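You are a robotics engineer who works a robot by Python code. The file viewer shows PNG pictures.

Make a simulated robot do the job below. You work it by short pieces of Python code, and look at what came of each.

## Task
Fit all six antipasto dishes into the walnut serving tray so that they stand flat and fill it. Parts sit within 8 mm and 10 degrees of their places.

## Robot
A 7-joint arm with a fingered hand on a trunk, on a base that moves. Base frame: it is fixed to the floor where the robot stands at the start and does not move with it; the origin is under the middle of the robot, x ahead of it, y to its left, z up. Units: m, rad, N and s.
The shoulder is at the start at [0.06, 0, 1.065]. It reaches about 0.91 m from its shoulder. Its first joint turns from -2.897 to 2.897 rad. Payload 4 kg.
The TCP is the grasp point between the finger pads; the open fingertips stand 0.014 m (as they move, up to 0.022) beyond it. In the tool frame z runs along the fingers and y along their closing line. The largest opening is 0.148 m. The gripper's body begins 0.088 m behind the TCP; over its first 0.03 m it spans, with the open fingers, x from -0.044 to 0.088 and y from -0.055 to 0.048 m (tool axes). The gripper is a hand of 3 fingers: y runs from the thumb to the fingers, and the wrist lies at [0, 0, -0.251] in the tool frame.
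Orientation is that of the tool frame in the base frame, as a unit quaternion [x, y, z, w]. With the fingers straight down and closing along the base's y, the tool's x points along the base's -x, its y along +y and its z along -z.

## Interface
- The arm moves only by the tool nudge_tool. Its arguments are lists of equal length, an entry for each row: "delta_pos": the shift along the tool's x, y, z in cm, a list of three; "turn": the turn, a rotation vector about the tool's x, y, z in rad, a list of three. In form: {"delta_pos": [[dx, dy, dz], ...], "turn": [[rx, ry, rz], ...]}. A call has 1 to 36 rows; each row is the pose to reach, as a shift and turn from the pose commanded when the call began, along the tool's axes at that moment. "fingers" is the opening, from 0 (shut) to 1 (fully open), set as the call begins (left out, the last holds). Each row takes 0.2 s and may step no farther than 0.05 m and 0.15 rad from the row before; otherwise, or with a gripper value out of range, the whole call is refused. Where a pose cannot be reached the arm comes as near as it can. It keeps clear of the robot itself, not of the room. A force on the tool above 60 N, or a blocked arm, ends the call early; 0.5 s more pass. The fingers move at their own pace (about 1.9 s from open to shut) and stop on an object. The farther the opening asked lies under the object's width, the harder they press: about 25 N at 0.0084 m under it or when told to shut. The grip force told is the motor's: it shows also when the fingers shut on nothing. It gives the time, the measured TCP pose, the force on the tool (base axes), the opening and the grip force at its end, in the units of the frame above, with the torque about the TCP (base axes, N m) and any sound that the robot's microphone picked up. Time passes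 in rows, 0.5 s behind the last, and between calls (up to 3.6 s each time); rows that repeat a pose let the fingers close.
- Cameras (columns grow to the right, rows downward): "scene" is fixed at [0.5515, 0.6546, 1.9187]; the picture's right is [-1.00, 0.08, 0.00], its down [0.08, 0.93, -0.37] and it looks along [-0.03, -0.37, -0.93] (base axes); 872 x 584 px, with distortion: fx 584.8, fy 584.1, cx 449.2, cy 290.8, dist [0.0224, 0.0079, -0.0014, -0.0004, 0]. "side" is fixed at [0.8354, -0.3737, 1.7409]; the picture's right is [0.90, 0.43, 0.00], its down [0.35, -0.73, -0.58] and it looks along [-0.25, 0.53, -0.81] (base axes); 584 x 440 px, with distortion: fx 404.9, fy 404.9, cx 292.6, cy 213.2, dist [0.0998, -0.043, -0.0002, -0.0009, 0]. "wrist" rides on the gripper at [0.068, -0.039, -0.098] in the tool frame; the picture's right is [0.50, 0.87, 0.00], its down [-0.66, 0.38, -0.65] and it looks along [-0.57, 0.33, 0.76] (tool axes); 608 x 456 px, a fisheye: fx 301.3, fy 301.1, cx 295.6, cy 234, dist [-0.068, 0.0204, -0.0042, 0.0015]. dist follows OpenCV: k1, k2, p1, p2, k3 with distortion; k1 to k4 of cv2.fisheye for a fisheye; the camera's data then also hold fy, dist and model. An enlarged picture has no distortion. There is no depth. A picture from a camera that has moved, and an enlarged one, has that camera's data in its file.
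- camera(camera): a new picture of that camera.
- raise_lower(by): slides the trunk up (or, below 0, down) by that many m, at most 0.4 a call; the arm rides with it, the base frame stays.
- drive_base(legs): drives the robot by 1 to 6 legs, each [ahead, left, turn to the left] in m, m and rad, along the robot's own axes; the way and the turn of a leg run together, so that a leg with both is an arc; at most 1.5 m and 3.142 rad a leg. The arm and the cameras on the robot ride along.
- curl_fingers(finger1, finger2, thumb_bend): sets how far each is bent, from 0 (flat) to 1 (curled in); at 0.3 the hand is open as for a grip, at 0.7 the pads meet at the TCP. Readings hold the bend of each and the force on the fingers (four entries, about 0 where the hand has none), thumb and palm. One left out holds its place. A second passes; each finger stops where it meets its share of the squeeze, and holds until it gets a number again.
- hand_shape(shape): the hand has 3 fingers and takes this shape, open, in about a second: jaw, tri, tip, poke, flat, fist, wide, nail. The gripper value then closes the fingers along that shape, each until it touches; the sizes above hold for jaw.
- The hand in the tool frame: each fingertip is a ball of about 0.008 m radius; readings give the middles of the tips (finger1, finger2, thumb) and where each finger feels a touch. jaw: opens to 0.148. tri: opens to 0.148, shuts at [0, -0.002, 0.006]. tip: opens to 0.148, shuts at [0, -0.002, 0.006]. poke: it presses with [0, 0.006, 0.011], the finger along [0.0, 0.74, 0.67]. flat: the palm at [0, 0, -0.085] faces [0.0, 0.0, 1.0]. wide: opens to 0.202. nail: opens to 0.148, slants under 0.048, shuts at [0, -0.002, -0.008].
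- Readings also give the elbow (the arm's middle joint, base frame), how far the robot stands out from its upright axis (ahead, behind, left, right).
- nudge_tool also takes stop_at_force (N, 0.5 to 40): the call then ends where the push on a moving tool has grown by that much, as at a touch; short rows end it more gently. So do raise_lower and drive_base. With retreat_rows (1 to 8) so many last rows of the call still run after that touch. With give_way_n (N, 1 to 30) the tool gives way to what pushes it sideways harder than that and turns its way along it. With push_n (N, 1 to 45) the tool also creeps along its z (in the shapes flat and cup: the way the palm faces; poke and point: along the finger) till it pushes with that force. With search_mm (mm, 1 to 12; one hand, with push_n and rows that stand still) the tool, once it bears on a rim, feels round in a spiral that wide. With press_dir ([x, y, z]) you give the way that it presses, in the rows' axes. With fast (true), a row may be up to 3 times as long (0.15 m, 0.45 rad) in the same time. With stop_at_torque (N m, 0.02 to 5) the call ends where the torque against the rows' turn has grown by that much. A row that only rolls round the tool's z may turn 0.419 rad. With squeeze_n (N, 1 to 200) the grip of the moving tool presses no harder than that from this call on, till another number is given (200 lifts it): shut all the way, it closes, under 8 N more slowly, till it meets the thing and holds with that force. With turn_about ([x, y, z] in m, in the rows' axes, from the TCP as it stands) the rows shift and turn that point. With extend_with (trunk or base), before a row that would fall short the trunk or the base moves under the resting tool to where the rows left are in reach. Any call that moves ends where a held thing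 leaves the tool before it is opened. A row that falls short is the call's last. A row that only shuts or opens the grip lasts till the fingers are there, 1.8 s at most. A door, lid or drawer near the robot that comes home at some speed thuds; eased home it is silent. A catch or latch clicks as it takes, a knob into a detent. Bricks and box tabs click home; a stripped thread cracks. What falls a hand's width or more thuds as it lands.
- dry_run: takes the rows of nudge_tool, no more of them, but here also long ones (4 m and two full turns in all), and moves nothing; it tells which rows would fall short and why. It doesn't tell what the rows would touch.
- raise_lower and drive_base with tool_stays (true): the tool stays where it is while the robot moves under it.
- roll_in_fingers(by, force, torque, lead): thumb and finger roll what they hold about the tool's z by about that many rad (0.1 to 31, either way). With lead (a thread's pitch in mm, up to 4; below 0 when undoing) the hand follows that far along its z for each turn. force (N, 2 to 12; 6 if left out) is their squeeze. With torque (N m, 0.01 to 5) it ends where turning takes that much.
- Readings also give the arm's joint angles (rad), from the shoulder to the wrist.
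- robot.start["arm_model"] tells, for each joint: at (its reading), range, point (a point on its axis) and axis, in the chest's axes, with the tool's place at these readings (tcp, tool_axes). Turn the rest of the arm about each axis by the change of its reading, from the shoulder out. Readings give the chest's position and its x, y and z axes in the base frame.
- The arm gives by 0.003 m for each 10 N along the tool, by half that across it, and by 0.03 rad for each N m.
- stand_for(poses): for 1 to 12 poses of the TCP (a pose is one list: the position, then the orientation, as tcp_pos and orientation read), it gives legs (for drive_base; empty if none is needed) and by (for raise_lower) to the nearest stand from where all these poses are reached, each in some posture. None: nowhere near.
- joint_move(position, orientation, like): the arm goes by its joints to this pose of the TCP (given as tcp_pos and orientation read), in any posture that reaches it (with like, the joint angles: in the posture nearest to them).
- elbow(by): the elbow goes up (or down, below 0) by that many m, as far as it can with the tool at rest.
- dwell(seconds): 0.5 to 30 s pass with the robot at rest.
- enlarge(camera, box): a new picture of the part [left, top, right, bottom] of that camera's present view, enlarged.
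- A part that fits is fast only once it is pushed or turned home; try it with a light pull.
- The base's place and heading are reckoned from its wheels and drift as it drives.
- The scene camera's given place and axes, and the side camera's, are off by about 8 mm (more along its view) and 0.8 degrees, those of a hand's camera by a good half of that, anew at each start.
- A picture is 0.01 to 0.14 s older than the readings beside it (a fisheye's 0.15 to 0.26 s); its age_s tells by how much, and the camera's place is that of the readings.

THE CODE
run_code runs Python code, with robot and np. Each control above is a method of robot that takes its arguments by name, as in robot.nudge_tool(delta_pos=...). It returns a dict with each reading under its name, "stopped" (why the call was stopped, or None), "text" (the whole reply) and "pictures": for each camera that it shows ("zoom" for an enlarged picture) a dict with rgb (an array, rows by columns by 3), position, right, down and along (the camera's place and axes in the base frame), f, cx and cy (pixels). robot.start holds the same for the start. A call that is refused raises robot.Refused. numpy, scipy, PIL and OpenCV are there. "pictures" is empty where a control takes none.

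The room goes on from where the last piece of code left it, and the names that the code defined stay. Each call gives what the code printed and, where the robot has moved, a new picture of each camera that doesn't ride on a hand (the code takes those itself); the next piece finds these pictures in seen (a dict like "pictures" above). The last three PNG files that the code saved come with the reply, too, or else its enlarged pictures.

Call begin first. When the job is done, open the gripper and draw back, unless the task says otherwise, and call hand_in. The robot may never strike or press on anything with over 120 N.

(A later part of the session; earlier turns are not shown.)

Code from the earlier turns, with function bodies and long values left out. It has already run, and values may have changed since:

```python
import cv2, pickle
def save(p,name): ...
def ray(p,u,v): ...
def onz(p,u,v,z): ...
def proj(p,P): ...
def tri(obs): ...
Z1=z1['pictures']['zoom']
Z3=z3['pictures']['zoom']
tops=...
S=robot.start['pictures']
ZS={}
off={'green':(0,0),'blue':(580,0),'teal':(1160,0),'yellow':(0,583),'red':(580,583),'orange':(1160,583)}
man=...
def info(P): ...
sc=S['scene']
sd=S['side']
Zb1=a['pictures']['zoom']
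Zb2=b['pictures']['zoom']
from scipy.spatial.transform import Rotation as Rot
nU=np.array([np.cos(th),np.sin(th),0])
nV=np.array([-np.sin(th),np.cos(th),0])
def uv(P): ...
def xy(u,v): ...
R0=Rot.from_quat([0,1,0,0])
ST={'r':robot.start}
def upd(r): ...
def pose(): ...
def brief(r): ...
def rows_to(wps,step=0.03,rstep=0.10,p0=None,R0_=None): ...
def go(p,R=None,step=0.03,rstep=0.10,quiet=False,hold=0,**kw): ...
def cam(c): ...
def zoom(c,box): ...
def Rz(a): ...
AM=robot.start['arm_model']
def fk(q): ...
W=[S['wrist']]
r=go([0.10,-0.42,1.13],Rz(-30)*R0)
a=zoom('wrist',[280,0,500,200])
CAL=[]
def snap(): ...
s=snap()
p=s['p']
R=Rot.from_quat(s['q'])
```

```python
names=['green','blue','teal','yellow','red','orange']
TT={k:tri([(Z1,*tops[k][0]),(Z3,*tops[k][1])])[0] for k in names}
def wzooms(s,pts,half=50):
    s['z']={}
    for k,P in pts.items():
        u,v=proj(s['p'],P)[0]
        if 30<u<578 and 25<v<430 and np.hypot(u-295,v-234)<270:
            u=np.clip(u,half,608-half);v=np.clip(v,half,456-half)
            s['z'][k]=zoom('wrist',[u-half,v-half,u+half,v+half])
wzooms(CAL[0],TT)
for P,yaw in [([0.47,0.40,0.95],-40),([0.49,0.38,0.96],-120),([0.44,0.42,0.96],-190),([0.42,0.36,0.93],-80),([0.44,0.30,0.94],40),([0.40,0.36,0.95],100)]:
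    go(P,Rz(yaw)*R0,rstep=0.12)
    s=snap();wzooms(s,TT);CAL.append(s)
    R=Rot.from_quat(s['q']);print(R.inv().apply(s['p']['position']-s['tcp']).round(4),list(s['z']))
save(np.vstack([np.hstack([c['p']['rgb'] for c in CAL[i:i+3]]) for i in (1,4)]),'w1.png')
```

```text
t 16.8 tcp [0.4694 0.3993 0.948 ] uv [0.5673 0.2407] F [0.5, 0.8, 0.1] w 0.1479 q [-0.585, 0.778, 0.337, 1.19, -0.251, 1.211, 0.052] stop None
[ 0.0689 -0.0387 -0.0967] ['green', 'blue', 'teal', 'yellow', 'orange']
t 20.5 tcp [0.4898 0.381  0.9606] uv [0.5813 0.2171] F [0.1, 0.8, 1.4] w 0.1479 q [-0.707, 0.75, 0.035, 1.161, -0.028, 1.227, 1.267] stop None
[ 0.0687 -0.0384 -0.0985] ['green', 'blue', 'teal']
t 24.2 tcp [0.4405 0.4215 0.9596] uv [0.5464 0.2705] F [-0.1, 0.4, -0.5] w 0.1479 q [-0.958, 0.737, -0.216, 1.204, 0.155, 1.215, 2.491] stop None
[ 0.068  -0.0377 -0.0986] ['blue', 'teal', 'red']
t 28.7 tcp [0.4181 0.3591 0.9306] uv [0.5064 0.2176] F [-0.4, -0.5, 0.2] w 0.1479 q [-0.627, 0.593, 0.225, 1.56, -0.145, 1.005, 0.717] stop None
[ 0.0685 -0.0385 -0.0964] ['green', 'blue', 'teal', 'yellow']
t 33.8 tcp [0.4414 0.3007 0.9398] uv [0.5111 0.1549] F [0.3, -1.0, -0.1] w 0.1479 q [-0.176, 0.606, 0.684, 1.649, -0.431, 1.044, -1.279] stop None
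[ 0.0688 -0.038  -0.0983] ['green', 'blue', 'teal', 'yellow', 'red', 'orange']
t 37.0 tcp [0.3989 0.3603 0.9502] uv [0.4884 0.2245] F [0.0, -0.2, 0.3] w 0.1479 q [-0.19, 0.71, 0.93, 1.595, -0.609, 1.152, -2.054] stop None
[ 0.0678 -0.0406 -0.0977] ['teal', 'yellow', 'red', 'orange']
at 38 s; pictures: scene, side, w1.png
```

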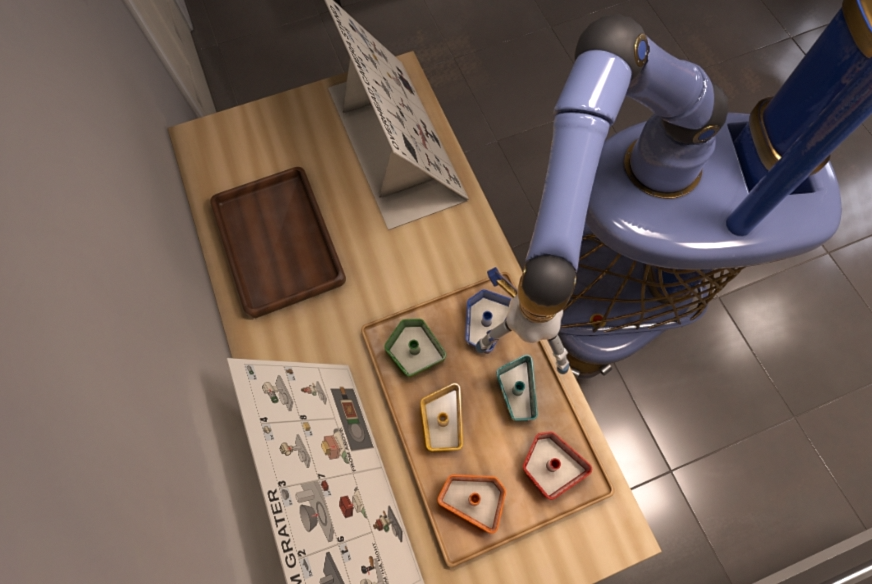

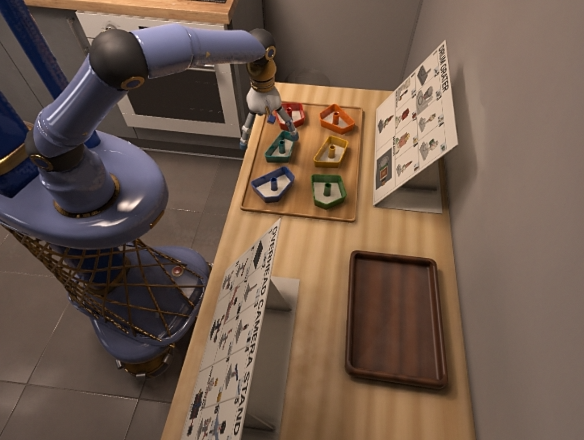

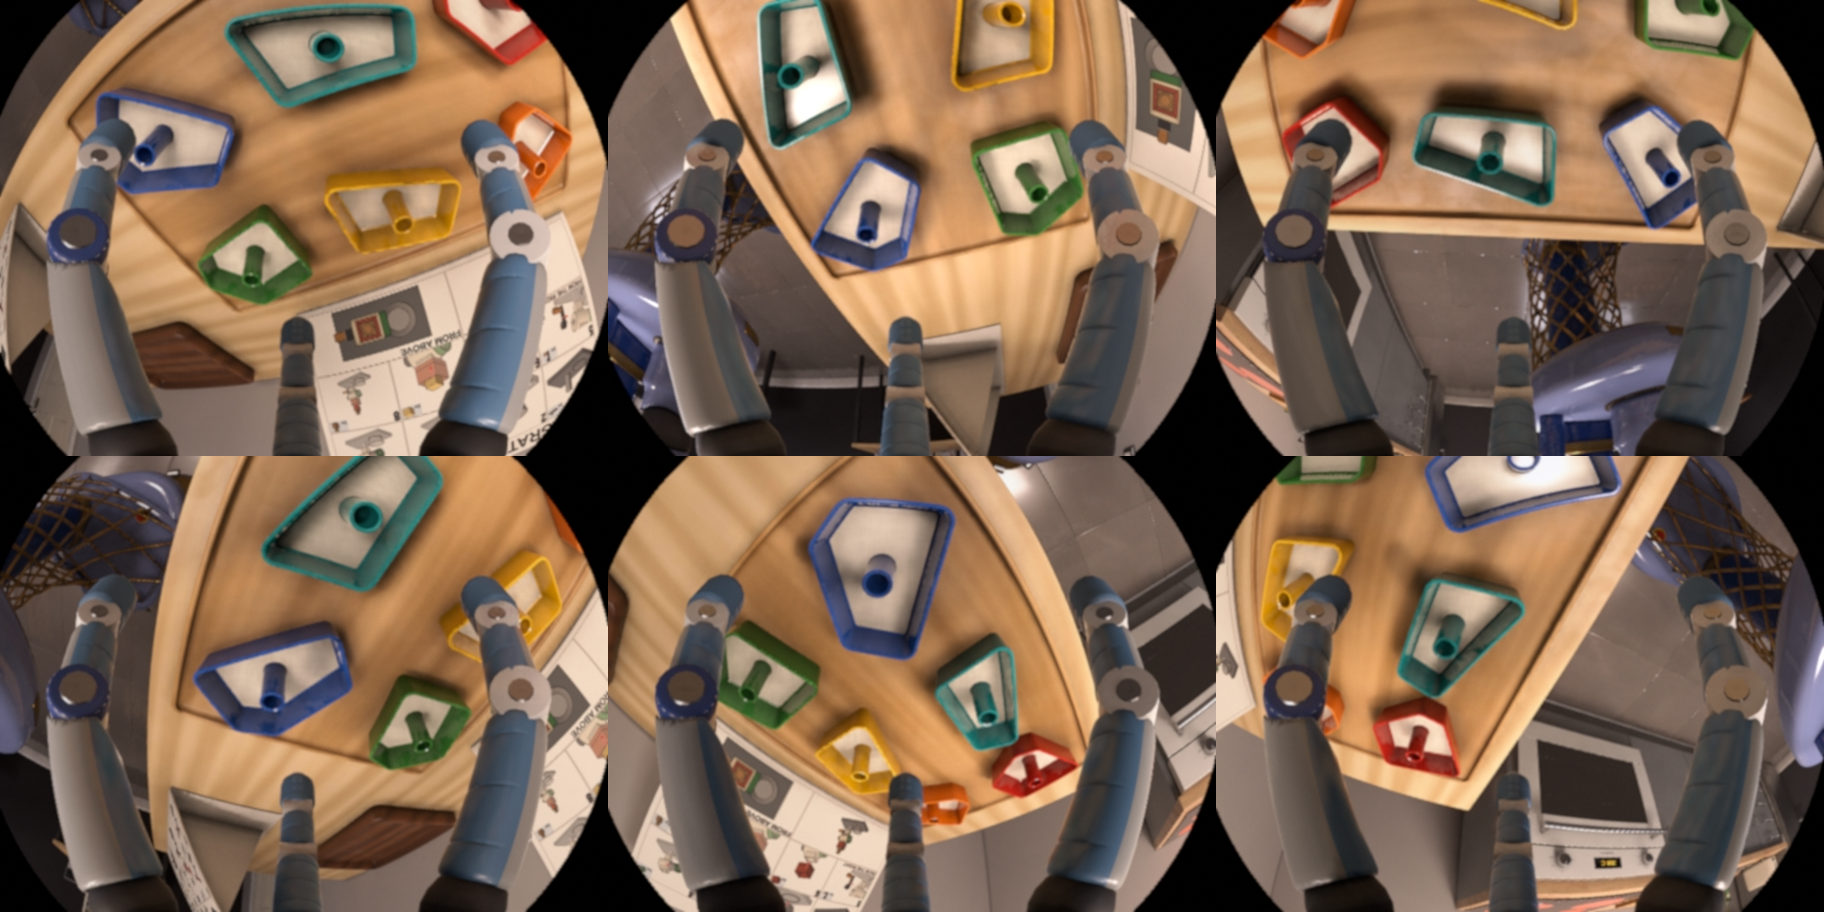

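```python
from scipy import ndimage as ndi, optimize as opt
def rectify(p,c,z,half=0.025,res=0.0002,ax=(np.array([1.,0,0]),np.array([0,1.,0])),halfy=None):
    hy=half if halfy is None else halfy
    gx=np.arange(-half,half,res);gy=np.arange(-hy,hy,res)
    X,Y=np.meshgrid(gx,-gy)
    P=np.array([c[0],c[1],z])+X.ravel()[:,None]*ax[0]+Y.ravel()[:,None]*ax[1]
    m=proj(p,P).astype(np.float32)
    return cv2.remap(p['rgb'],m[:,0].reshape(X.shape),m[:,1].reshape(X.shape),cv2.INTER_CUBIC)
def find_tube(p,c,z,half=0.028,res=0.0002,srch=0.016):
    im=rectify(p,c,z,half,res)
    f=ndi.gaussian_filter(np.log(im.astype(float)+25),(1.5,1.5,0))
    gy,gx=np.gradient(f,axis=(0,1))
    a=np.linspace(0,2*np.pi,60,endpoint=False);ca,sa=np.cos(a),np.sin(a)
    g=f.mean(2);Gy,Gx=np.gradient(g)
    def score(x,y,ri,ro):
        xi=x[...,None]+ri*ca;yi=y[...,None]+ri*sa
        di=ndi.map_coordinates(Gx,[yi,xi],order=1)*ca+ndi.map_coordinates(Gy,[yi,xi],order=1)*sa
        xo=x[...,None]+ro*ca;yo=y[...,None]+ro*sa
        do=0
        for ch in range(3):
            do=do+np.abs(ndi.map_coordinates(gx[...,ch],[yo,xo],order=1)*ca+ndi.map_coordinates(gy[...,ch],[yo,xo],order=1)*sa)/3
        return (np.sign(di)*np.sqrt(np.abs(di))).mean(-1)+0.7*np.sqrt(do).mean(-1)
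    n=im.shape[0]/2;s=srch/res
    X,Y=np.meshgrid(np.arange(n-s,n+s,2),np.arange(n-s,n+s,2))
    sc_=score(X,Y,0.0071/res,0.0095/res);i=np.unravel_index(sc_.argmax(),sc_.shape)
    o=opt.minimize(lambda v:-score(np.array(v[0]),np.array(v[1]),v[2],v[2]*1.335),[X[i],Y[i],0.0071/res],method='Nelder-Mead',options=dict(initial_simplex=np.array([X[i],Y[i],0.0071/res])+np.vstack([np.zeros(3),np.eye(3)])))
    x,y,r=o.x
    P=np.array([c[0]-half+x*res,c[1]+half-y*res,z])
    v=im.copy()
    for rr in (r,r*1.335):
        for t in a[::2]: cv2.circle(v,(int(round(x+rr*np.cos(t))),int(round(y+rr*np.sin(t)))),1,(255,255,255),-1)
    return P,r*res,-o.fun,v
def montage(ims,n):
    h=max(i.shape[0] for i in ims);w=max(i.shape[1] for i in ims)
    M=np.zeros((h*((len(ims)+n-1)//n),w*n,3),np.uint8)
    for j,i in enumerate(ims): M[j//n*h:j//n*h+i.shape[0],j%n*w:j%n*w+i.shape[1]]=i
    return M
OB=[];ims=[]
for i,s in enumerate(CAL):
    for k,z in s['z'].items():
        P,r,scv,v=find_tube(z,TT[k],0.85)
        cv2.putText(v,f'{len(OB)} {i}{k}',(5,20),0,0.7,(255,255,255),2);ims.append(v)
        OB.append((i,k,P,r,scv));print(len(OB)-1,i,k,P.round(4),round(r,4),round(scv,3))
save(montage(ims,7),'w1.png')
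```

```text
0 0 green [0.6091 0.3302 0.85  ] 0.0076 0.541
1 0 teal [0.4087 0.4324 0.85  ] 0.0077 0.597
2 0 yellow [0.5629 0.4805 0.85  ] 0.0077 0.505
3 0 red [0.3611 0.5842 0.85  ] 0.0077 0.553
4 0 orange [0.5162 0.6323 0.85  ] 0.0078 0.501
5 1 green [0.6112 0.3293 0.85  ] 0.0077 0.53
6 1 blue [0.457  0.2818 0.85  ] 0.0076 0.592
7 1 teal [0.4104 0.4311 0.85  ] 0.0076 0.609
8 1 yellow [0.565  0.4795 0.85  ] 0.0077 0.46
9 1 orange [0.5184 0.631  0.85  ] 0.0078 0.469
10 2 green [0.614  0.3263 0.85  ] 0.0068 0.361
11 2 blue [0.458  0.2772 0.85  ] 0.0077 0.622
12 2 teal [0.4109 0.4282 0.85  ] 0.0076 0.653
13 3 blue [0.4662 0.3032 0.85  ] 0.0078 0.252
14 3 teal [0.4078 0.4253 0.85  ] 0.0077 0.61
15 3 red [0.3537 0.5688 0.85  ] 0.0065 0.204
16 4 green [0.6161 0.3287 0.85  ] 0.0078 0.515
17 4 blue [0.4602 0.2808 0.85  ] 0.0077 0.587
18 4 teal [0.4129 0.4314 0.85  ] 0.0077 0.575
19 4 yellow [0.5686 0.4819 0.85  ] 0.0064 0.318
20 5 green [0.609  0.3335 0.85  ] 0.0077 0.495
21 5 blue [0.4546 0.2852 0.85  ] 0.0077 0.606
22 5 teal [0.4071 0.4375 0.85  ] 0.0078 0.598
23 5 yellow [0.5611 0.4859 0.85  ] 0.0067 0.346
24 5 red [0.359  0.5915 0.85  ] 0.0078 0.474
25 5 orange [0.5154 0.6388 0.85  ] 0.0078 0.417
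26 6 teal [0.4092 0.4329 0.85  ] 0.0077 0.565
27 6 yellow [0.5636 0.4801 0.85  ] 0.0076 0.474
28 6 red [0.362 0.584 0.85 ] 0.0077 0.532
29 6 orange [0.4983 0.6196 0.85  ] 0.0073 0.158
at 38 s; pictures: w1.png
```

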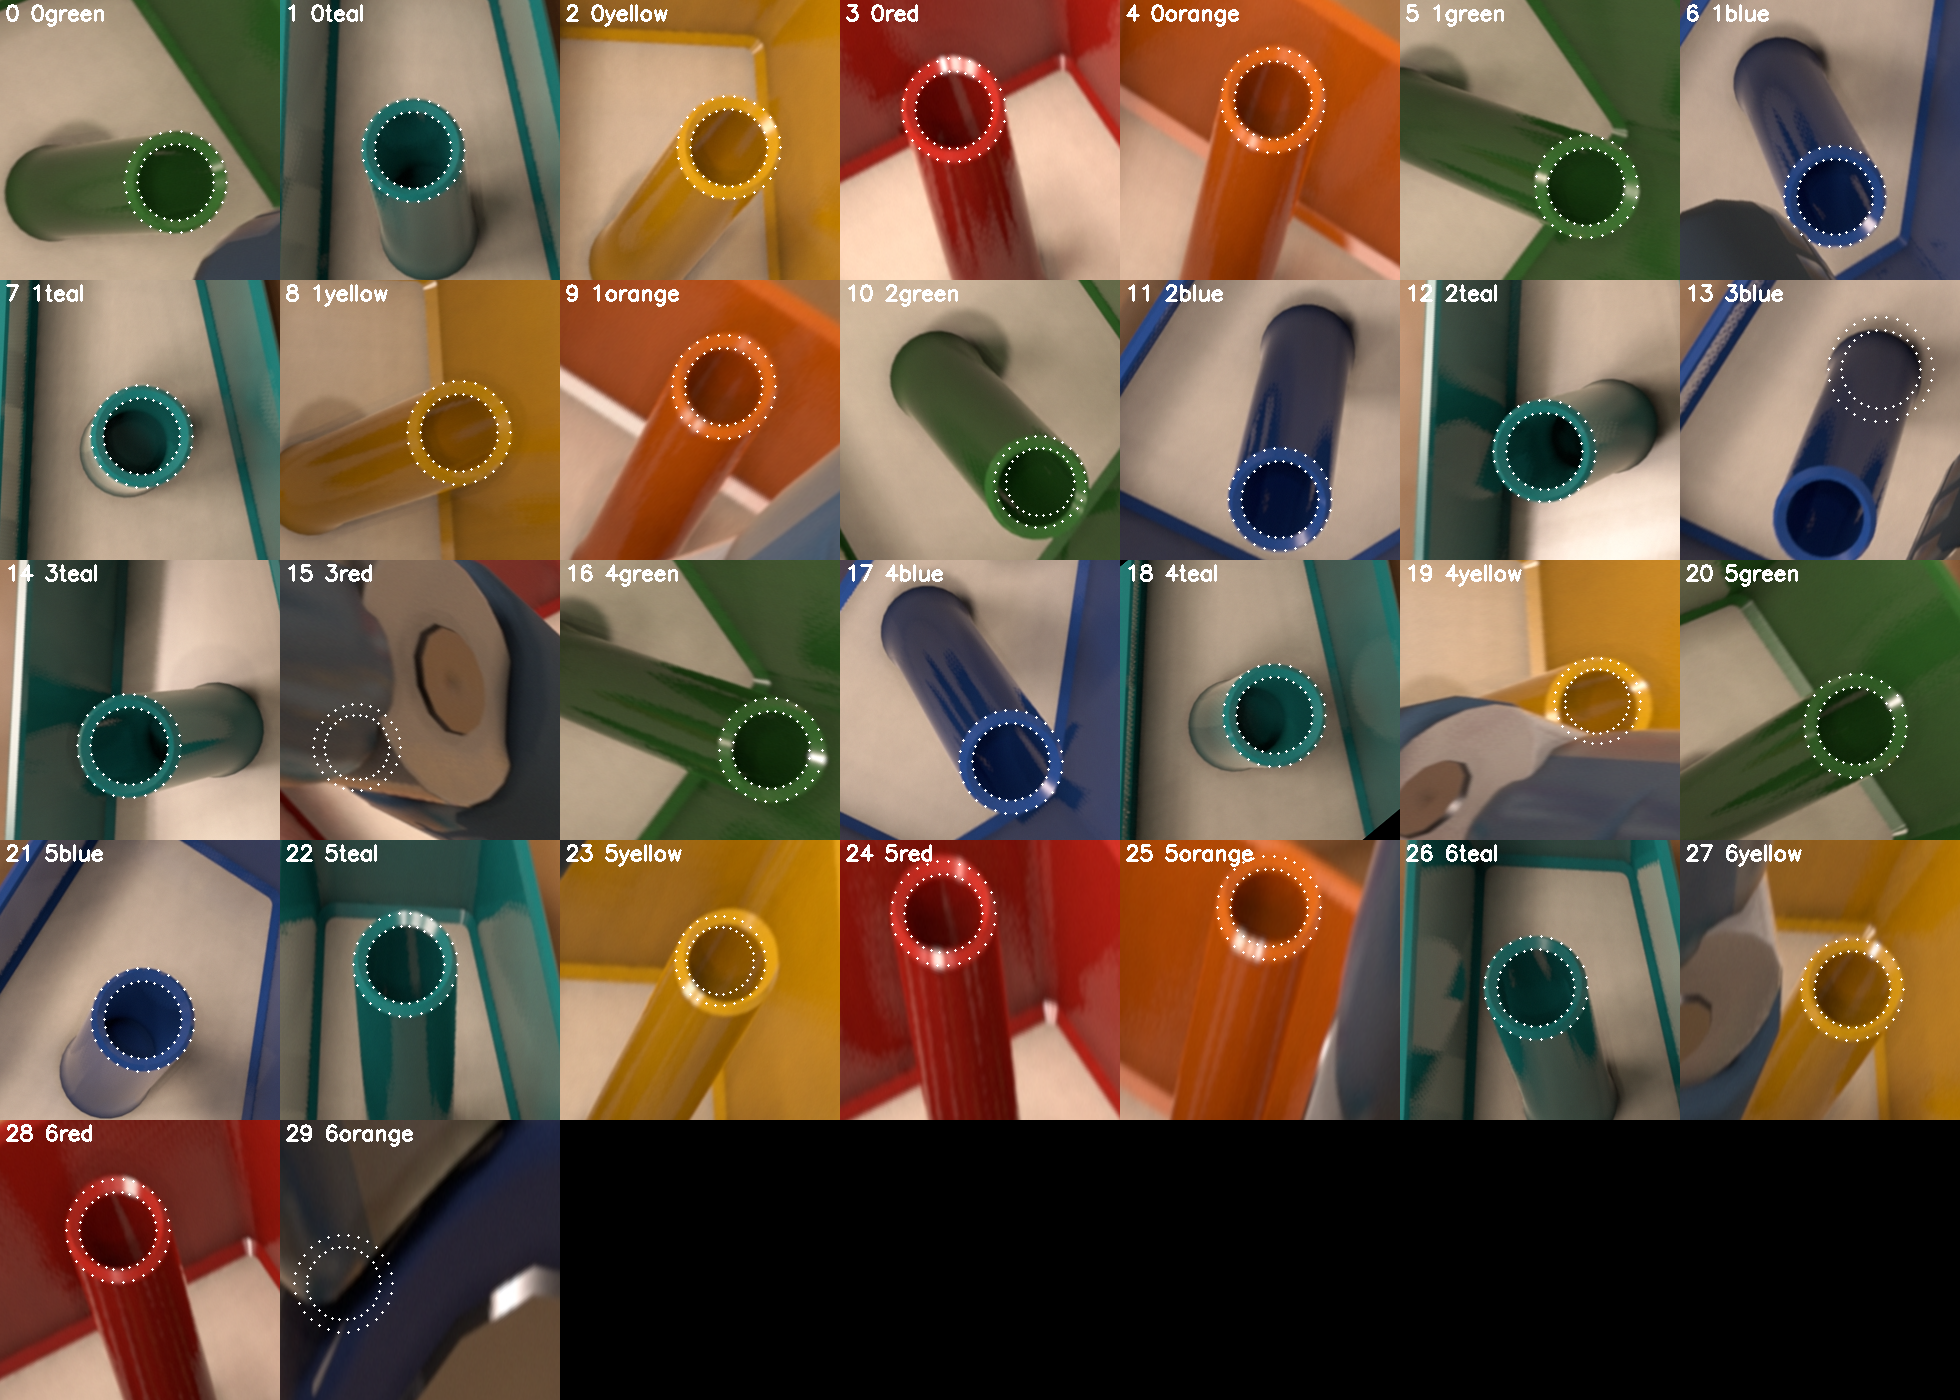

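```python
go([0.40,0.30,1.10],Rz(60)*R0);go([0.33,0.0,1.14],Rz(-20)*R0)
ZD={}
for k in names:
    u,v=proj(sd,TT[k])[0];ZD[k]=zoom('side',[u-48,v-36,u+48,v+36])
feat={'s1top':((393,152),(283,217)),'s1plate':((389,228),(299,279)),'s2top':((228,358),(459,145)),'s2bot':((350,365),(374,206)),'tFL':((661,552),(266,82))}
FZ={};ims=[]
for k,(a,b) in feat.items():
    za=zoom('scene',[a[0]-72,a[1]-48,a[0]+72,a[1]+48] if a[1]<530 else [a[0]-72,488,a[0]+72,584]);zb=zoom('side',[b[0]-48,b[1]-36,b[0]+48,b[1]+36])
    ca=proj(za,onz(sc,*a,0.8))[0].round().astype(int);cb=proj(zb,onz(sd,*b,0.8))[0].round().astype(int)
    FZ[k]=(za,ca,zb,cb)
for j in (0,2):
  for k in feat:
    z,c=FZ[k][j],FZ[k][j+1]
    im=cv2.resize(z['rgb'][c[1]-60:c[1]+60,c[0]-60:c[0]+60],None,fx=3,fy=3,interpolation=cv2.INTER_CUBIC);ims.append(im)
save(montage(ims,5),'w1.png')
ims=[];FO={}
for nm,Z in (('scene',ZS),('side',ZD)):
  for k in names:
    P,r,scv,v=find_tube(Z[k],TT[k],0.85);FO[nm,k]=P;ims.append(v);print(nm,k,P.round(4),round(r,4),round(scv,2))
save(montage(ims,6),'w2.png')
ZTs=zoom('scene',[195,160,360,320]);ZTd=zoom('side',[335,245,460,395])
```

```text
t 39.8 tcp [0.4015 0.3014 1.0999] uv [0.4733 0.1675] F [-0.3, 0.0, 0.2] w 0.1479 q [-0.058, 0.398, 0.906, 1.48, -0.312, 1.415, -1.649] stop None
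t 43.3 tcp [ 0.3266 -0.0034  1.1396] uv [ 0.3106 -0.1009] F [-1.2, 0.1, -0.4] w 0.1479 q [0.571, -0.323, 0.417, 1.993, 0.133, 1.442, -1.41] stop None
scene green [0.5935 0.3378 0.85  ] 0.0072 0.67
scene blue [0.4477 0.2919 0.85  ] 0.0072 0.67
scene teal [0.4029 0.4335 0.85  ] 0.0072 0.64
scene yellow [0.549  0.4794 0.85  ] 0.0072 0.56
scene red [0.3581 0.5755 0.85  ] 0.0072 0.74
scene orange [0.5043 0.6215 0.85  ] 0.0072 0.64
side green [0.6109 0.3387 0.85  ] 0.0074 0.66
side blue [0.4619 0.2915 0.85  ] 0.0074 0.63
side teal [0.4169 0.4369 0.85  ] 0.0074 0.64
side yellow [0.5659 0.4841 0.85  ] 0.0074 0.61
side red [0.3718 0.5821 0.85  ] 0.0074 0.6
side orange [0.5209 0.6296 0.85  ] 0.0074 0.58
at 43 s; pictures: scene, side, w1.png, w2.png
```

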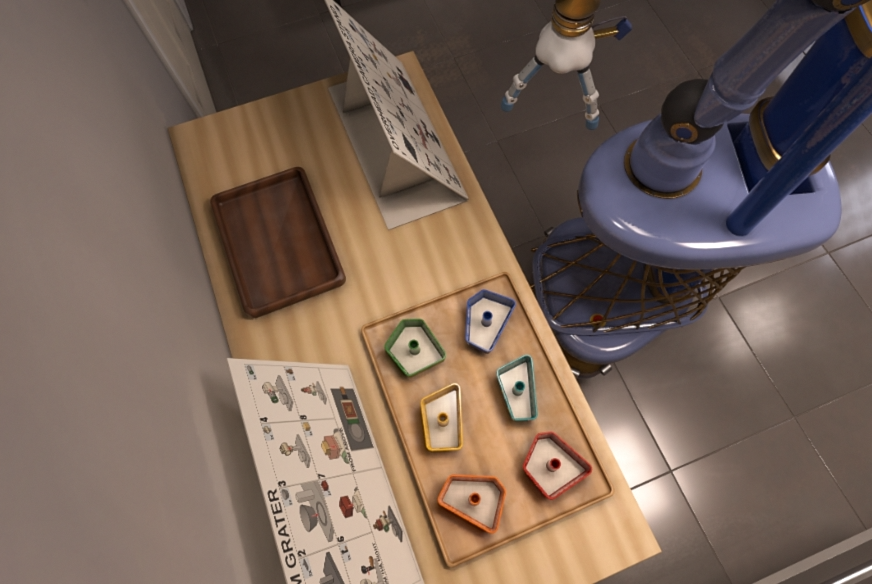

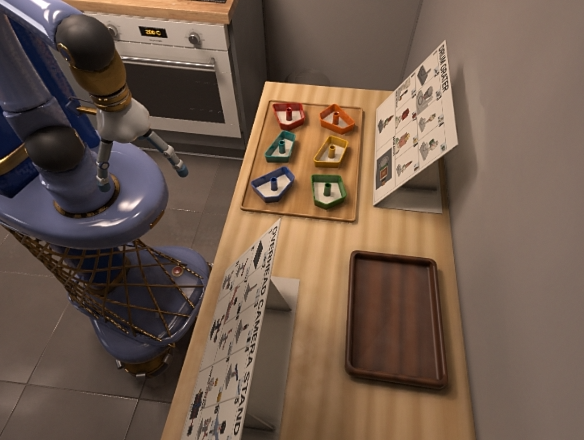

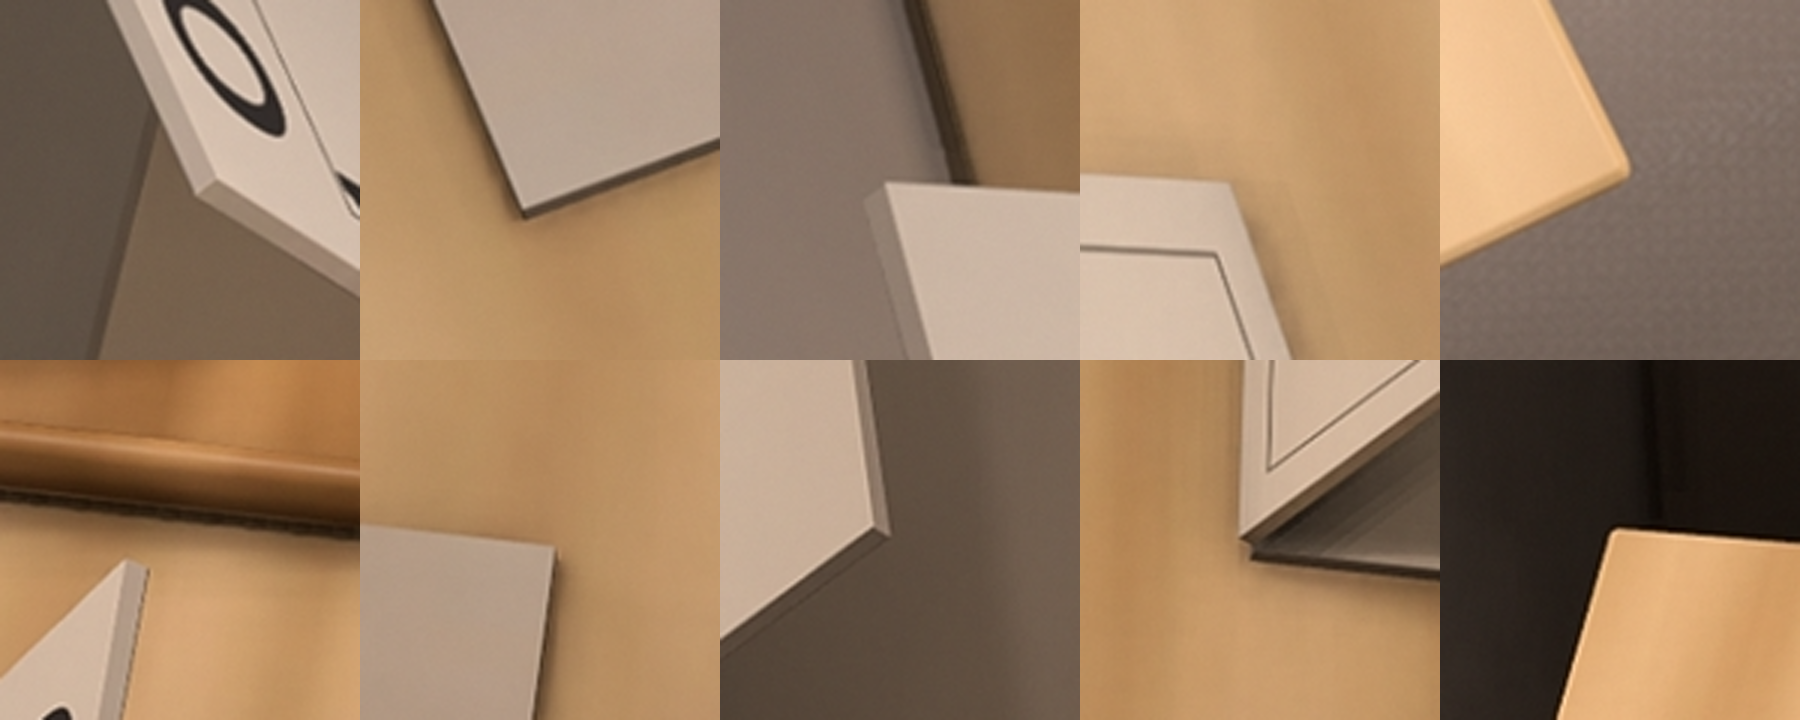

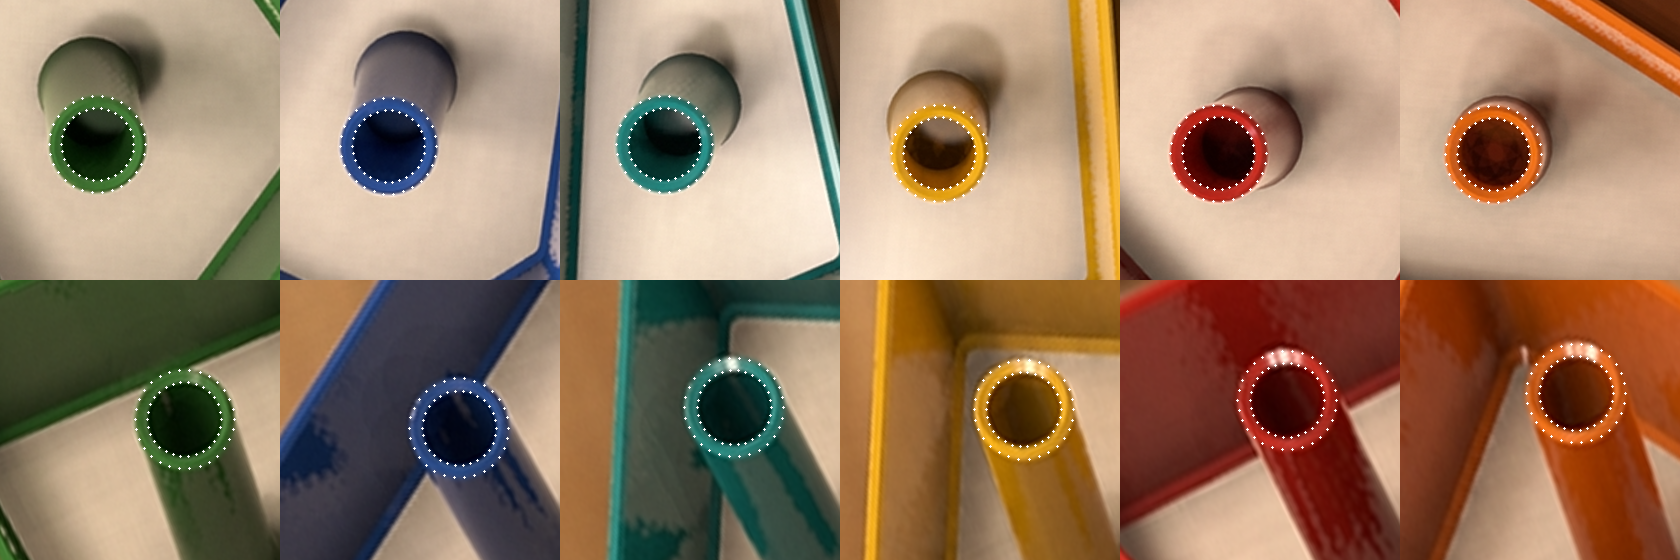

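```python
fp={'s1top':((216,177),(127,199)),'s1plate':((166,210),(195,188)),'s2top':((166,183),(154,166)),'s2bot':((136,254),(190,110)),'tFL':((190,170),(172,168))}
def unit(v): return v/np.linalg.norm(v)
fixobs=[]
for k,(a,b) in fp.items():
    za,ca,zb,cb=FZ[k]
    fixobs.append(('scene',k,ray(za,*(ca-60+(np.array(a)+.5)/3-.5))));fixobs.append(('side',k,ray(zb,*(cb-60+(np.array(b)+.5)/3-.5))))
for (nm,k),P in FO.items(): fixobs.append((nm,k,unit(P-S[nm]['position'])))
wobs=[(i,k,unit(P-CAL[i]['z'][k]['position'])) for j,(i,k,P,r,s_) in enumerate(OB) if j not in (10,13,15,19,23,29)]
fk_=list(fp)
def Rc(p): return np.array([p['right'],p['down'],p['along']]).T
def unpack(x):
    d=dict(he=x[:6],scene=x[6:12],side=x[12:18],zt=x[18]);pts={}
    for i,k in enumerate(names): pts[k]=np.r_[x[19+2*i:21+2*i],x[18]]
    for i,k in enumerate(fk_): pts[k]=x[31+3*i:34+3*i]
    d['pts']=pts;d['v']=x[46:].reshape(-1,6);return d
def res(x,usetcp=False):
    d=unpack(x);r=[]
    for nm,k,dr in fixobs:
        o=S[nm]['position']+d[nm][:3];dd=Rot.from_rotvec(d[nm][3:]).apply(dr)
        r+=list(np.cross(unit(d['pts'][k]-o),dd)/(0.0006 if k=='tFL' else 0.0002))
    for i,k,dr in wobs:
        s=CAL[i];Rt=Rot.from_quat(s['q'])
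        o=s['p']['position'] if not usetcp else s['tcp']+Rt.apply([0.068,-0.039,-0.098])
        o=o+Rt.apply(d['he'][:3])+d['v'][i][:3]
        dd=(Rot.from_rotvec(d['v'][i][3:])*Rot.from_rotvec(Rt.apply(d['he'][3:]))).apply(dr)
        r+=list(np.cross(unit(d['pts'][k]-o),dd)/0.0008)
    r+=list(d['he'][:3]/0.004)+list(d['he'][3:]/0.008)
    for nm in ('scene','side'): r+=list(d[nm][:3]/0.01)+list(d[nm][3:]/0.012)
    r+=list((d['v'][:,:3]/0.0008).ravel())+list((d['v'][:,3:]/0.0015).ravel())
    return np.array(r)
x0=np.r_[np.zeros(18),0.85,np.concatenate([TT[k][:2] for k in names]),np.concatenate([tri([(sc,*feat[k][0]),(sd,*feat[k][1])])[0] for k in fk_]),np.zeros(6*len(CAL))]
for ut in (True,False):
    o=opt.least_squares(res,x0,args=(ut,));d=unpack(o.x)
    print('usetcp',ut,'cost',o.cost,len(o.fun))
    for k in ('he','scene','side'): print(k,d[k].round(4))
    for k,P in d['pts'].items(): print(k,P.round(4),uv(P).round(4))
    print((d['v']*1000).round(1))
    print(np.abs(o.fun[:3*len(fixobs)]).reshape(-1,3).max(1).round(1))
BA=d
```

```text
usetcp True cost 8.502200226585963 198
he [-0.0016  0.0005  0.003   0.0076 -0.001   0.0014]
scene [ 0.0022  0.0071  0.0225 -0.0081 -0.0077 -0.0015]
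side [-0.0009 -0.0029 -0.0031  0.      0.0072  0.0017]
green [0.6042 0.33   0.8553] [0.6752 0.1343]
blue [0.4558 0.2837 0.8553] [0.5198 0.1344]
teal [0.4107 0.4284 0.8553] [0.52  0.286]
yellow [0.5591 0.4746 0.8553] [0.6755 0.2857]
red [0.3655 0.573  0.8553] [0.5202 0.4375]
orange [0.514  0.6193 0.8553] [0.6757 0.4373]
s1top [0.6055 0.0377 1.0697] [ 0.5891 -0.1451]
s1plate [0.6457 0.0509 0.8081] [ 0.6314 -0.1445]
s2top [0.8806 0.3931 1.0696] [0.9579 0.1117]
s2bot [0.7386 0.3582 0.8172] [0.8119 0.1209]
tFL [0.194  0.731  0.8055] [0.4037 0.6396]
[[ 0.5 -0.9 -0.5 -0.9 -0.3 -0.3]
 [-0.2  0.5  0.3  0.1  0.1  0.5]
 [-0.5  0.2  0.2  0.   0.4 -0.2]
 [-0.3 -0.4  0.2 -0.3  0.2  0.1]
 [ 0.4 -0.1 -0.1  0.1 -0.3 -0.2]
 [-0.2  0.8  0.2  0.7 -0.1 -0.1]
 [ 0.3 -0.2 -0.4 -0.4 -0.3  0.3]]
[0.  0.  0.1 0.1 0.1 0.1 0.2 0.2 0.  0.  0.4 0.2 0.1 0.2 0.2 0.1 0.4 0.
 0.2 0.2 0.1 0. ]
usetcp False cost 12.847387228318228 198
he [-0.002   0.0007  0.0027  0.0071 -0.0005  0.0037]
scene [ 0.0034  0.0058  0.0213 -0.0076 -0.0075 -0.0041]
side [-0.0028 -0.0028 -0.0042 -0.      0.0073 -0.0007]
green [0.6043 0.3296 0.8555] [0.6752 0.1338]
blue [0.456  0.2838 0.8555] [0.52   0.1344]
teal [0.4112 0.4283 0.8555] [0.5205 0.2857]
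yellow [0.5596 0.4741 0.8555] [0.6758 0.285 ]
red [0.3665 0.5728 0.8555] [0.521 0.437]
orange [0.5149 0.6187 0.8555] [0.6764 0.4364]
s1top [0.6049 0.0377 1.0696] [ 0.5885 -0.1449]
s1plate [0.645  0.0508 0.8082] [ 0.6307 -0.1444]
s2top [0.8804 0.3918 1.0695] [0.9573 0.1106]
s2bot [0.7386 0.3574 0.8175] [0.8116 0.1202]
tFL [0.1955 0.7311 0.8057] [0.4052 0.6392]
[[-0.8  0.4 -0.9 -0.4  0.8  0.4]
 [ 0.3 -0.2  1.1 -0.4 -0.6  0.3]
 [-0.8 -0.1 -0.4  0.2  0.5 -0.4]
 [ 0.7  0.5 -0.4  0.4 -0.6 -0.1]
 [ 0.2 -0.2  1.  -0.5 -0.7 -0.3]
 [ 0.9  0.5 -0.2  0.3 -0.7 -0.5]
 [-0.4 -0.9 -0.3 -0.7  0.2  0.6]]
[0.  0.  0.1 0.1 0.1 0.1 0.2 0.1 0.  0.  0.4 0.1 0.2 0.2 0.3 0.1 0.4 0.1
 0.2 0.2 0.1 0.1]
at 43 s; pictures: none, as the robot has not moved
```

```python
o=opt.least_squares(res,x0,args=(True,));BA=unpack(o.x)
def fix(p,nm,r=None):
    q=dict(p)
    if nm=='wrist':
        r=r or ST['r'];Rt=Rot.from_quat(r['orientation'])
        q['position']=np.array(r['tcp_pos'])+Rt.apply(np.array([0.068,-0.039,-0.098])+BA['he'][:3]);dR=Rot.from_rotvec(Rt.apply(BA['he'][3:]))
    else:
        q['position']=np.array(p['position'])+BA[nm][:3];dR=Rot.from_rotvec(BA[nm][3:])
    for a in ('right','down','along'): q[a]=dR.apply(p[a])
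    return q
ZTs_=fix(ZTs,'scene');ZTd_=fix(ZTd,'side')
tcn=xy(0.865,-0.205)
ims=[rectify(p,tcn,0.83,0.125,0.0003,(nU,nV),0.17) for p in (ZTs_,ZTd_)]
save(np.hstack(ims),'w1.png')
ims=[rectify(fix(Z[k],nm),BA['pts'][k],0.84,0.08,0.0003,(nU,nV)) for nm,Z in (('scene',ZS),('side',ZD)) for k in ('green','blue','teal')]
save(montage(ims,3),'w2.png')
```

```text
at 43 s; pictures: w1.png, w2.png
```

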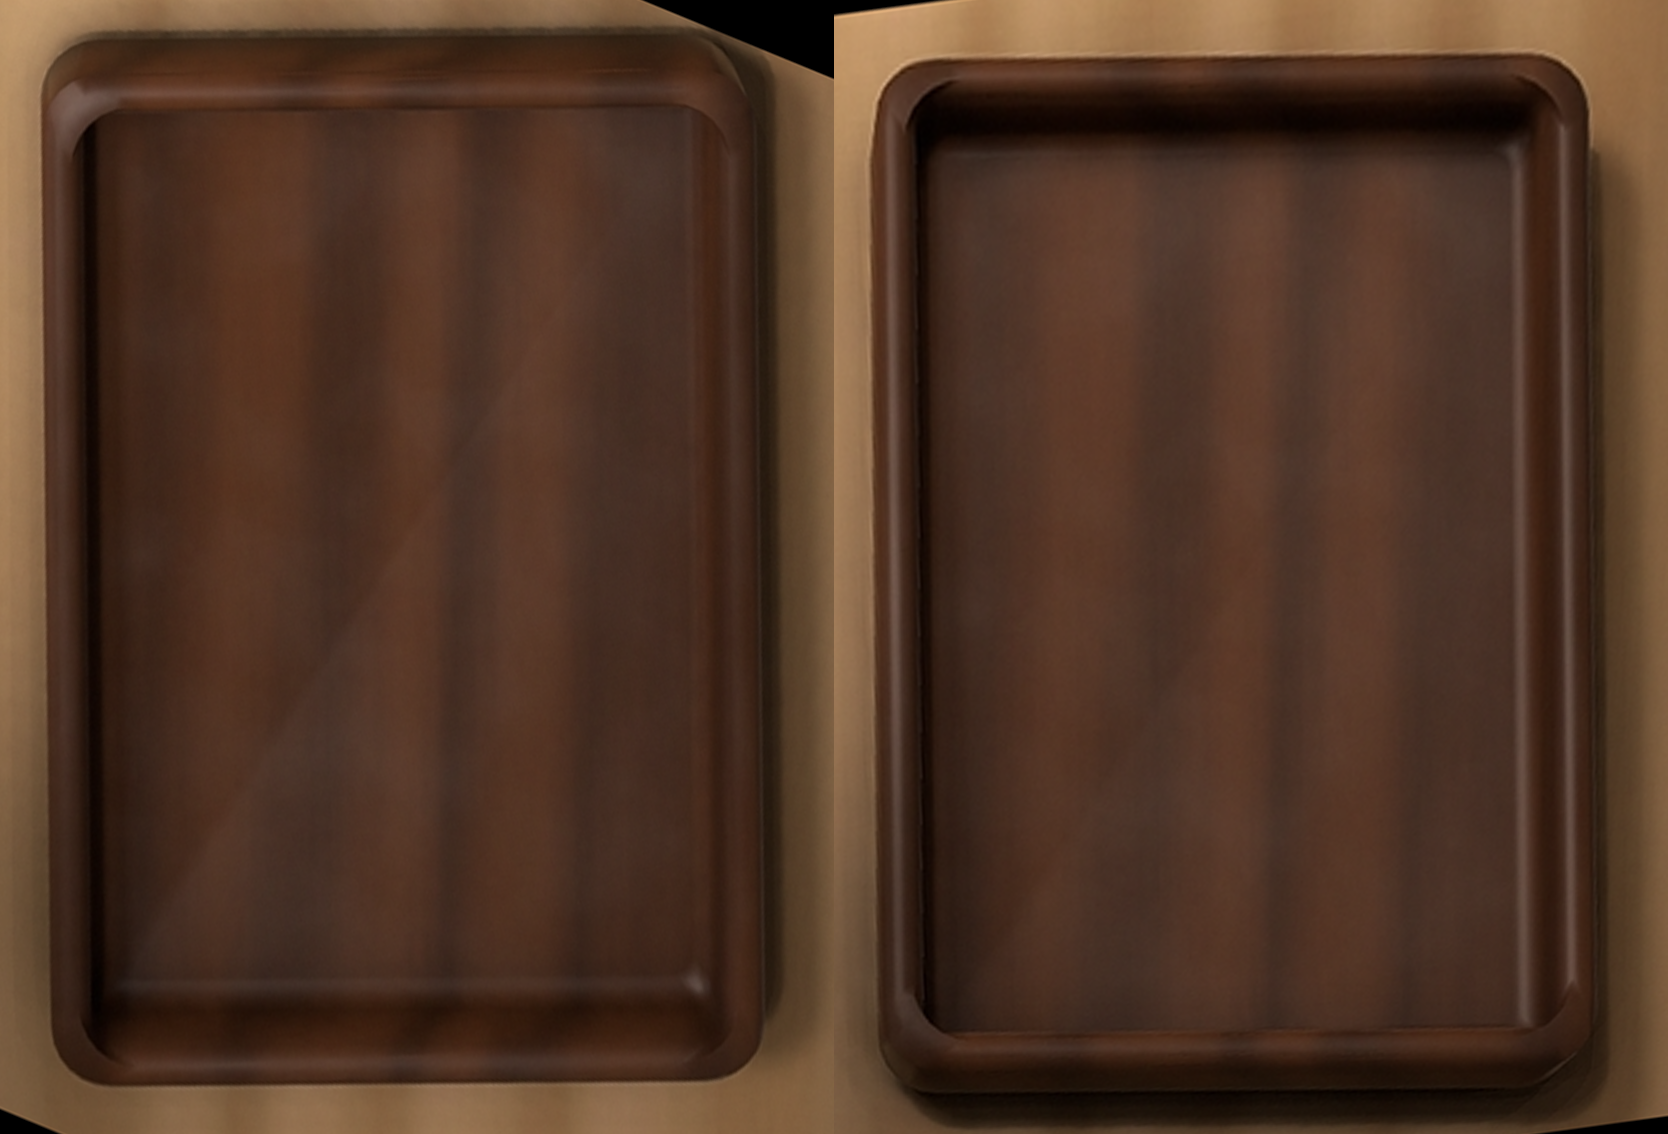

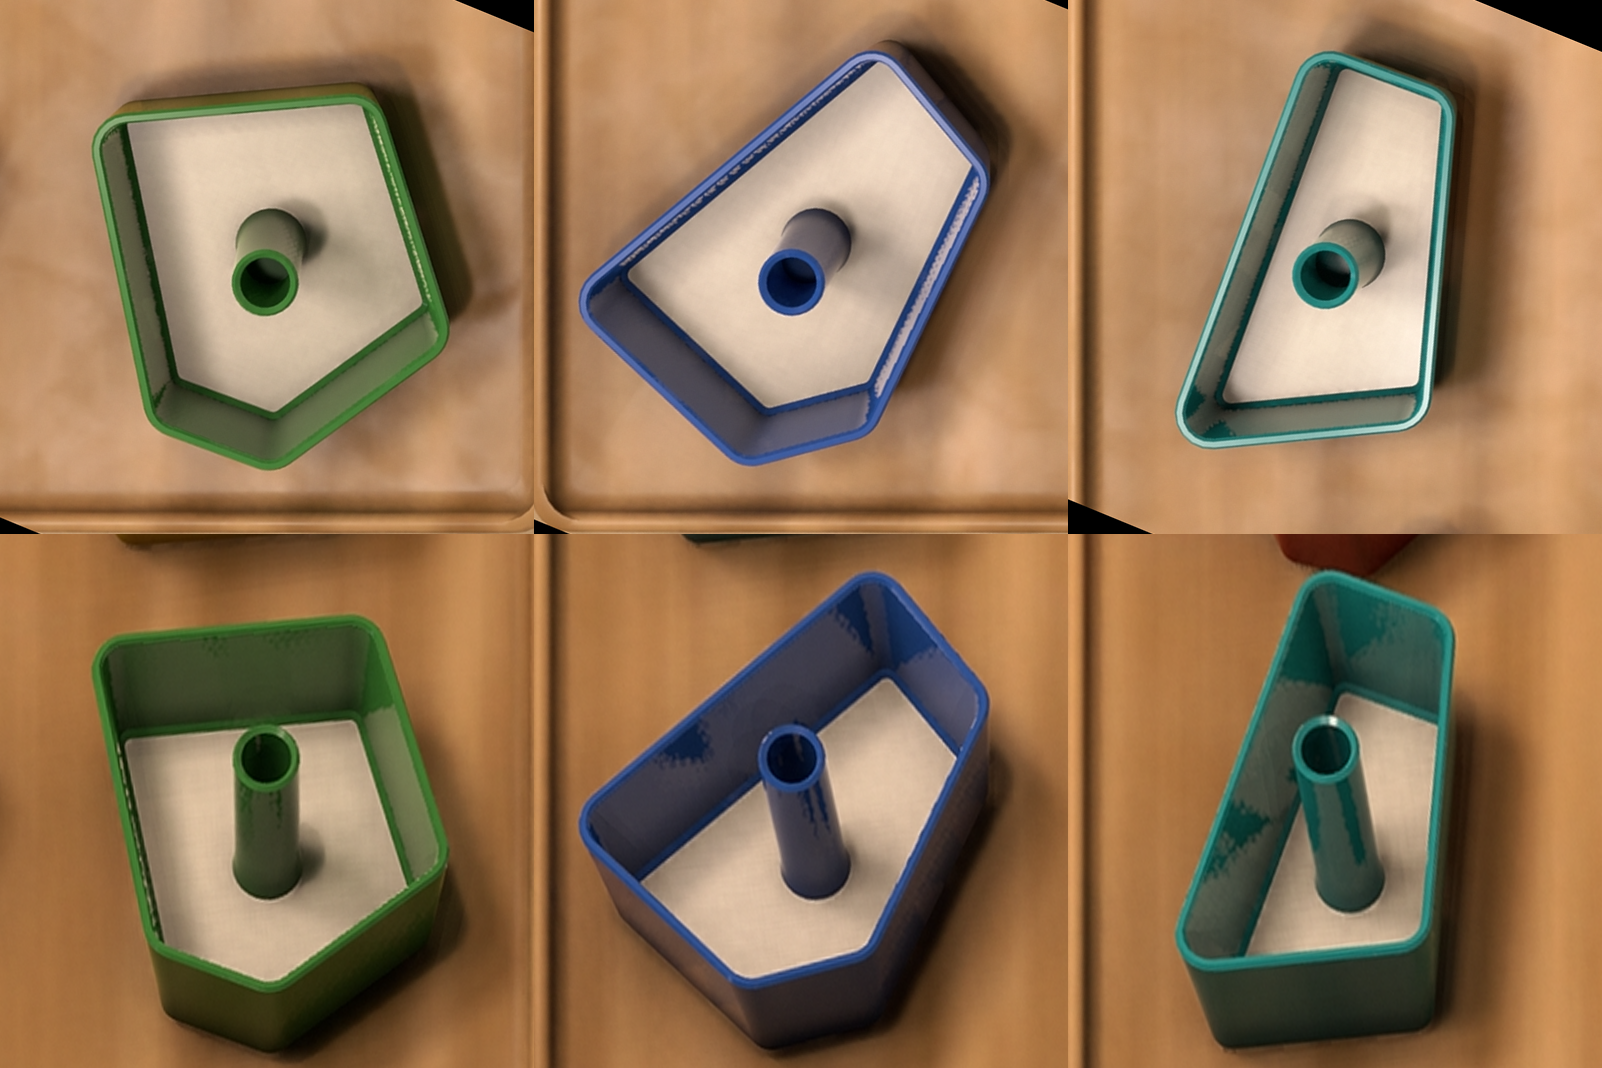

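```python
def prep(p,sig=1.0):
    if '_f' not in p: p['_f']=ndi.gaussian_filter(np.log(p['rgb'].astype(np.float32)+25),(sig,sig,0))
    return p['_f']
def samp(p,P):
    m=proj(p,P.reshape(-1,3));f=prep(p)
    return np.stack([ndi.map_coordinates(f[...,c],[m[:,1],m[:,0]],order=1,mode='nearest') for c in range(3)],-1).reshape(P.shape[:-1]+(3,))
def profile(p,a,b,z,offs,n=40,m=0.009):
    L=np.linalg.norm(b-a);t=(b-a)/L;nn=np.array([t[1],-t[0]])
    s=np.linspace(m,L-m,n)
    Q=a+s[:,None,None]*t+offs[None,:,None]*nn
    return samp(p,np.concatenate([Q,np.full(Q.shape[:2]+(1,),z)],-1))
ZSf={k:fix(ZS[k],'scene') for k in names};ZDf={k:fix(ZD[k],'side') for k in names}
ZRIM=0.843
P0={k:np.array([onz(ZSf[k],u-off[k][0]+146,v-off[k][1],ZRIM)[:2] for u,v in man[k]])[::-1] for k in names}
import matplotlib; matplotlib.use('Agg')
```

```text
Traceback (most recent call last):
  File "code14", line 15, in <module>
    import matplotlib; matplotlib.use('Agg')
    ^^^^^^^^^^^^^^^^^
ModuleNotFoundError: No module named 'matplotlib'
at 43 s; pictures: none, as the robot has not moved
```

```python
offs=np.arange(-0.008,0.005,0.0001)
ims=[]
for k in names:
    P=P0[k]
    for i in range(5):
        if i>=len(P): ims.append(np.zeros((10,10,3),np.uint8));continue
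        a,b=P[i],P[(i+1)%len(P)]
        st=[np.clip(np.exp(profile(Z[k],a,b,ZRIM,offs,n=150))-25,0,255).astype(np.uint8).transpose(1,0,2) for Z in (ZSf,ZDf)]
        im=np.ascontiguousarray(np.hstack(st+[np.zeros((len(offs),8,3),np.uint8)]));im[80,::6]=255;im[50,::12]=255;im[-3:]=0
        ims.append(im)
save(montage(ims,5),'w1.png')
```

```text
at 43 s; pictures: w1.png
```

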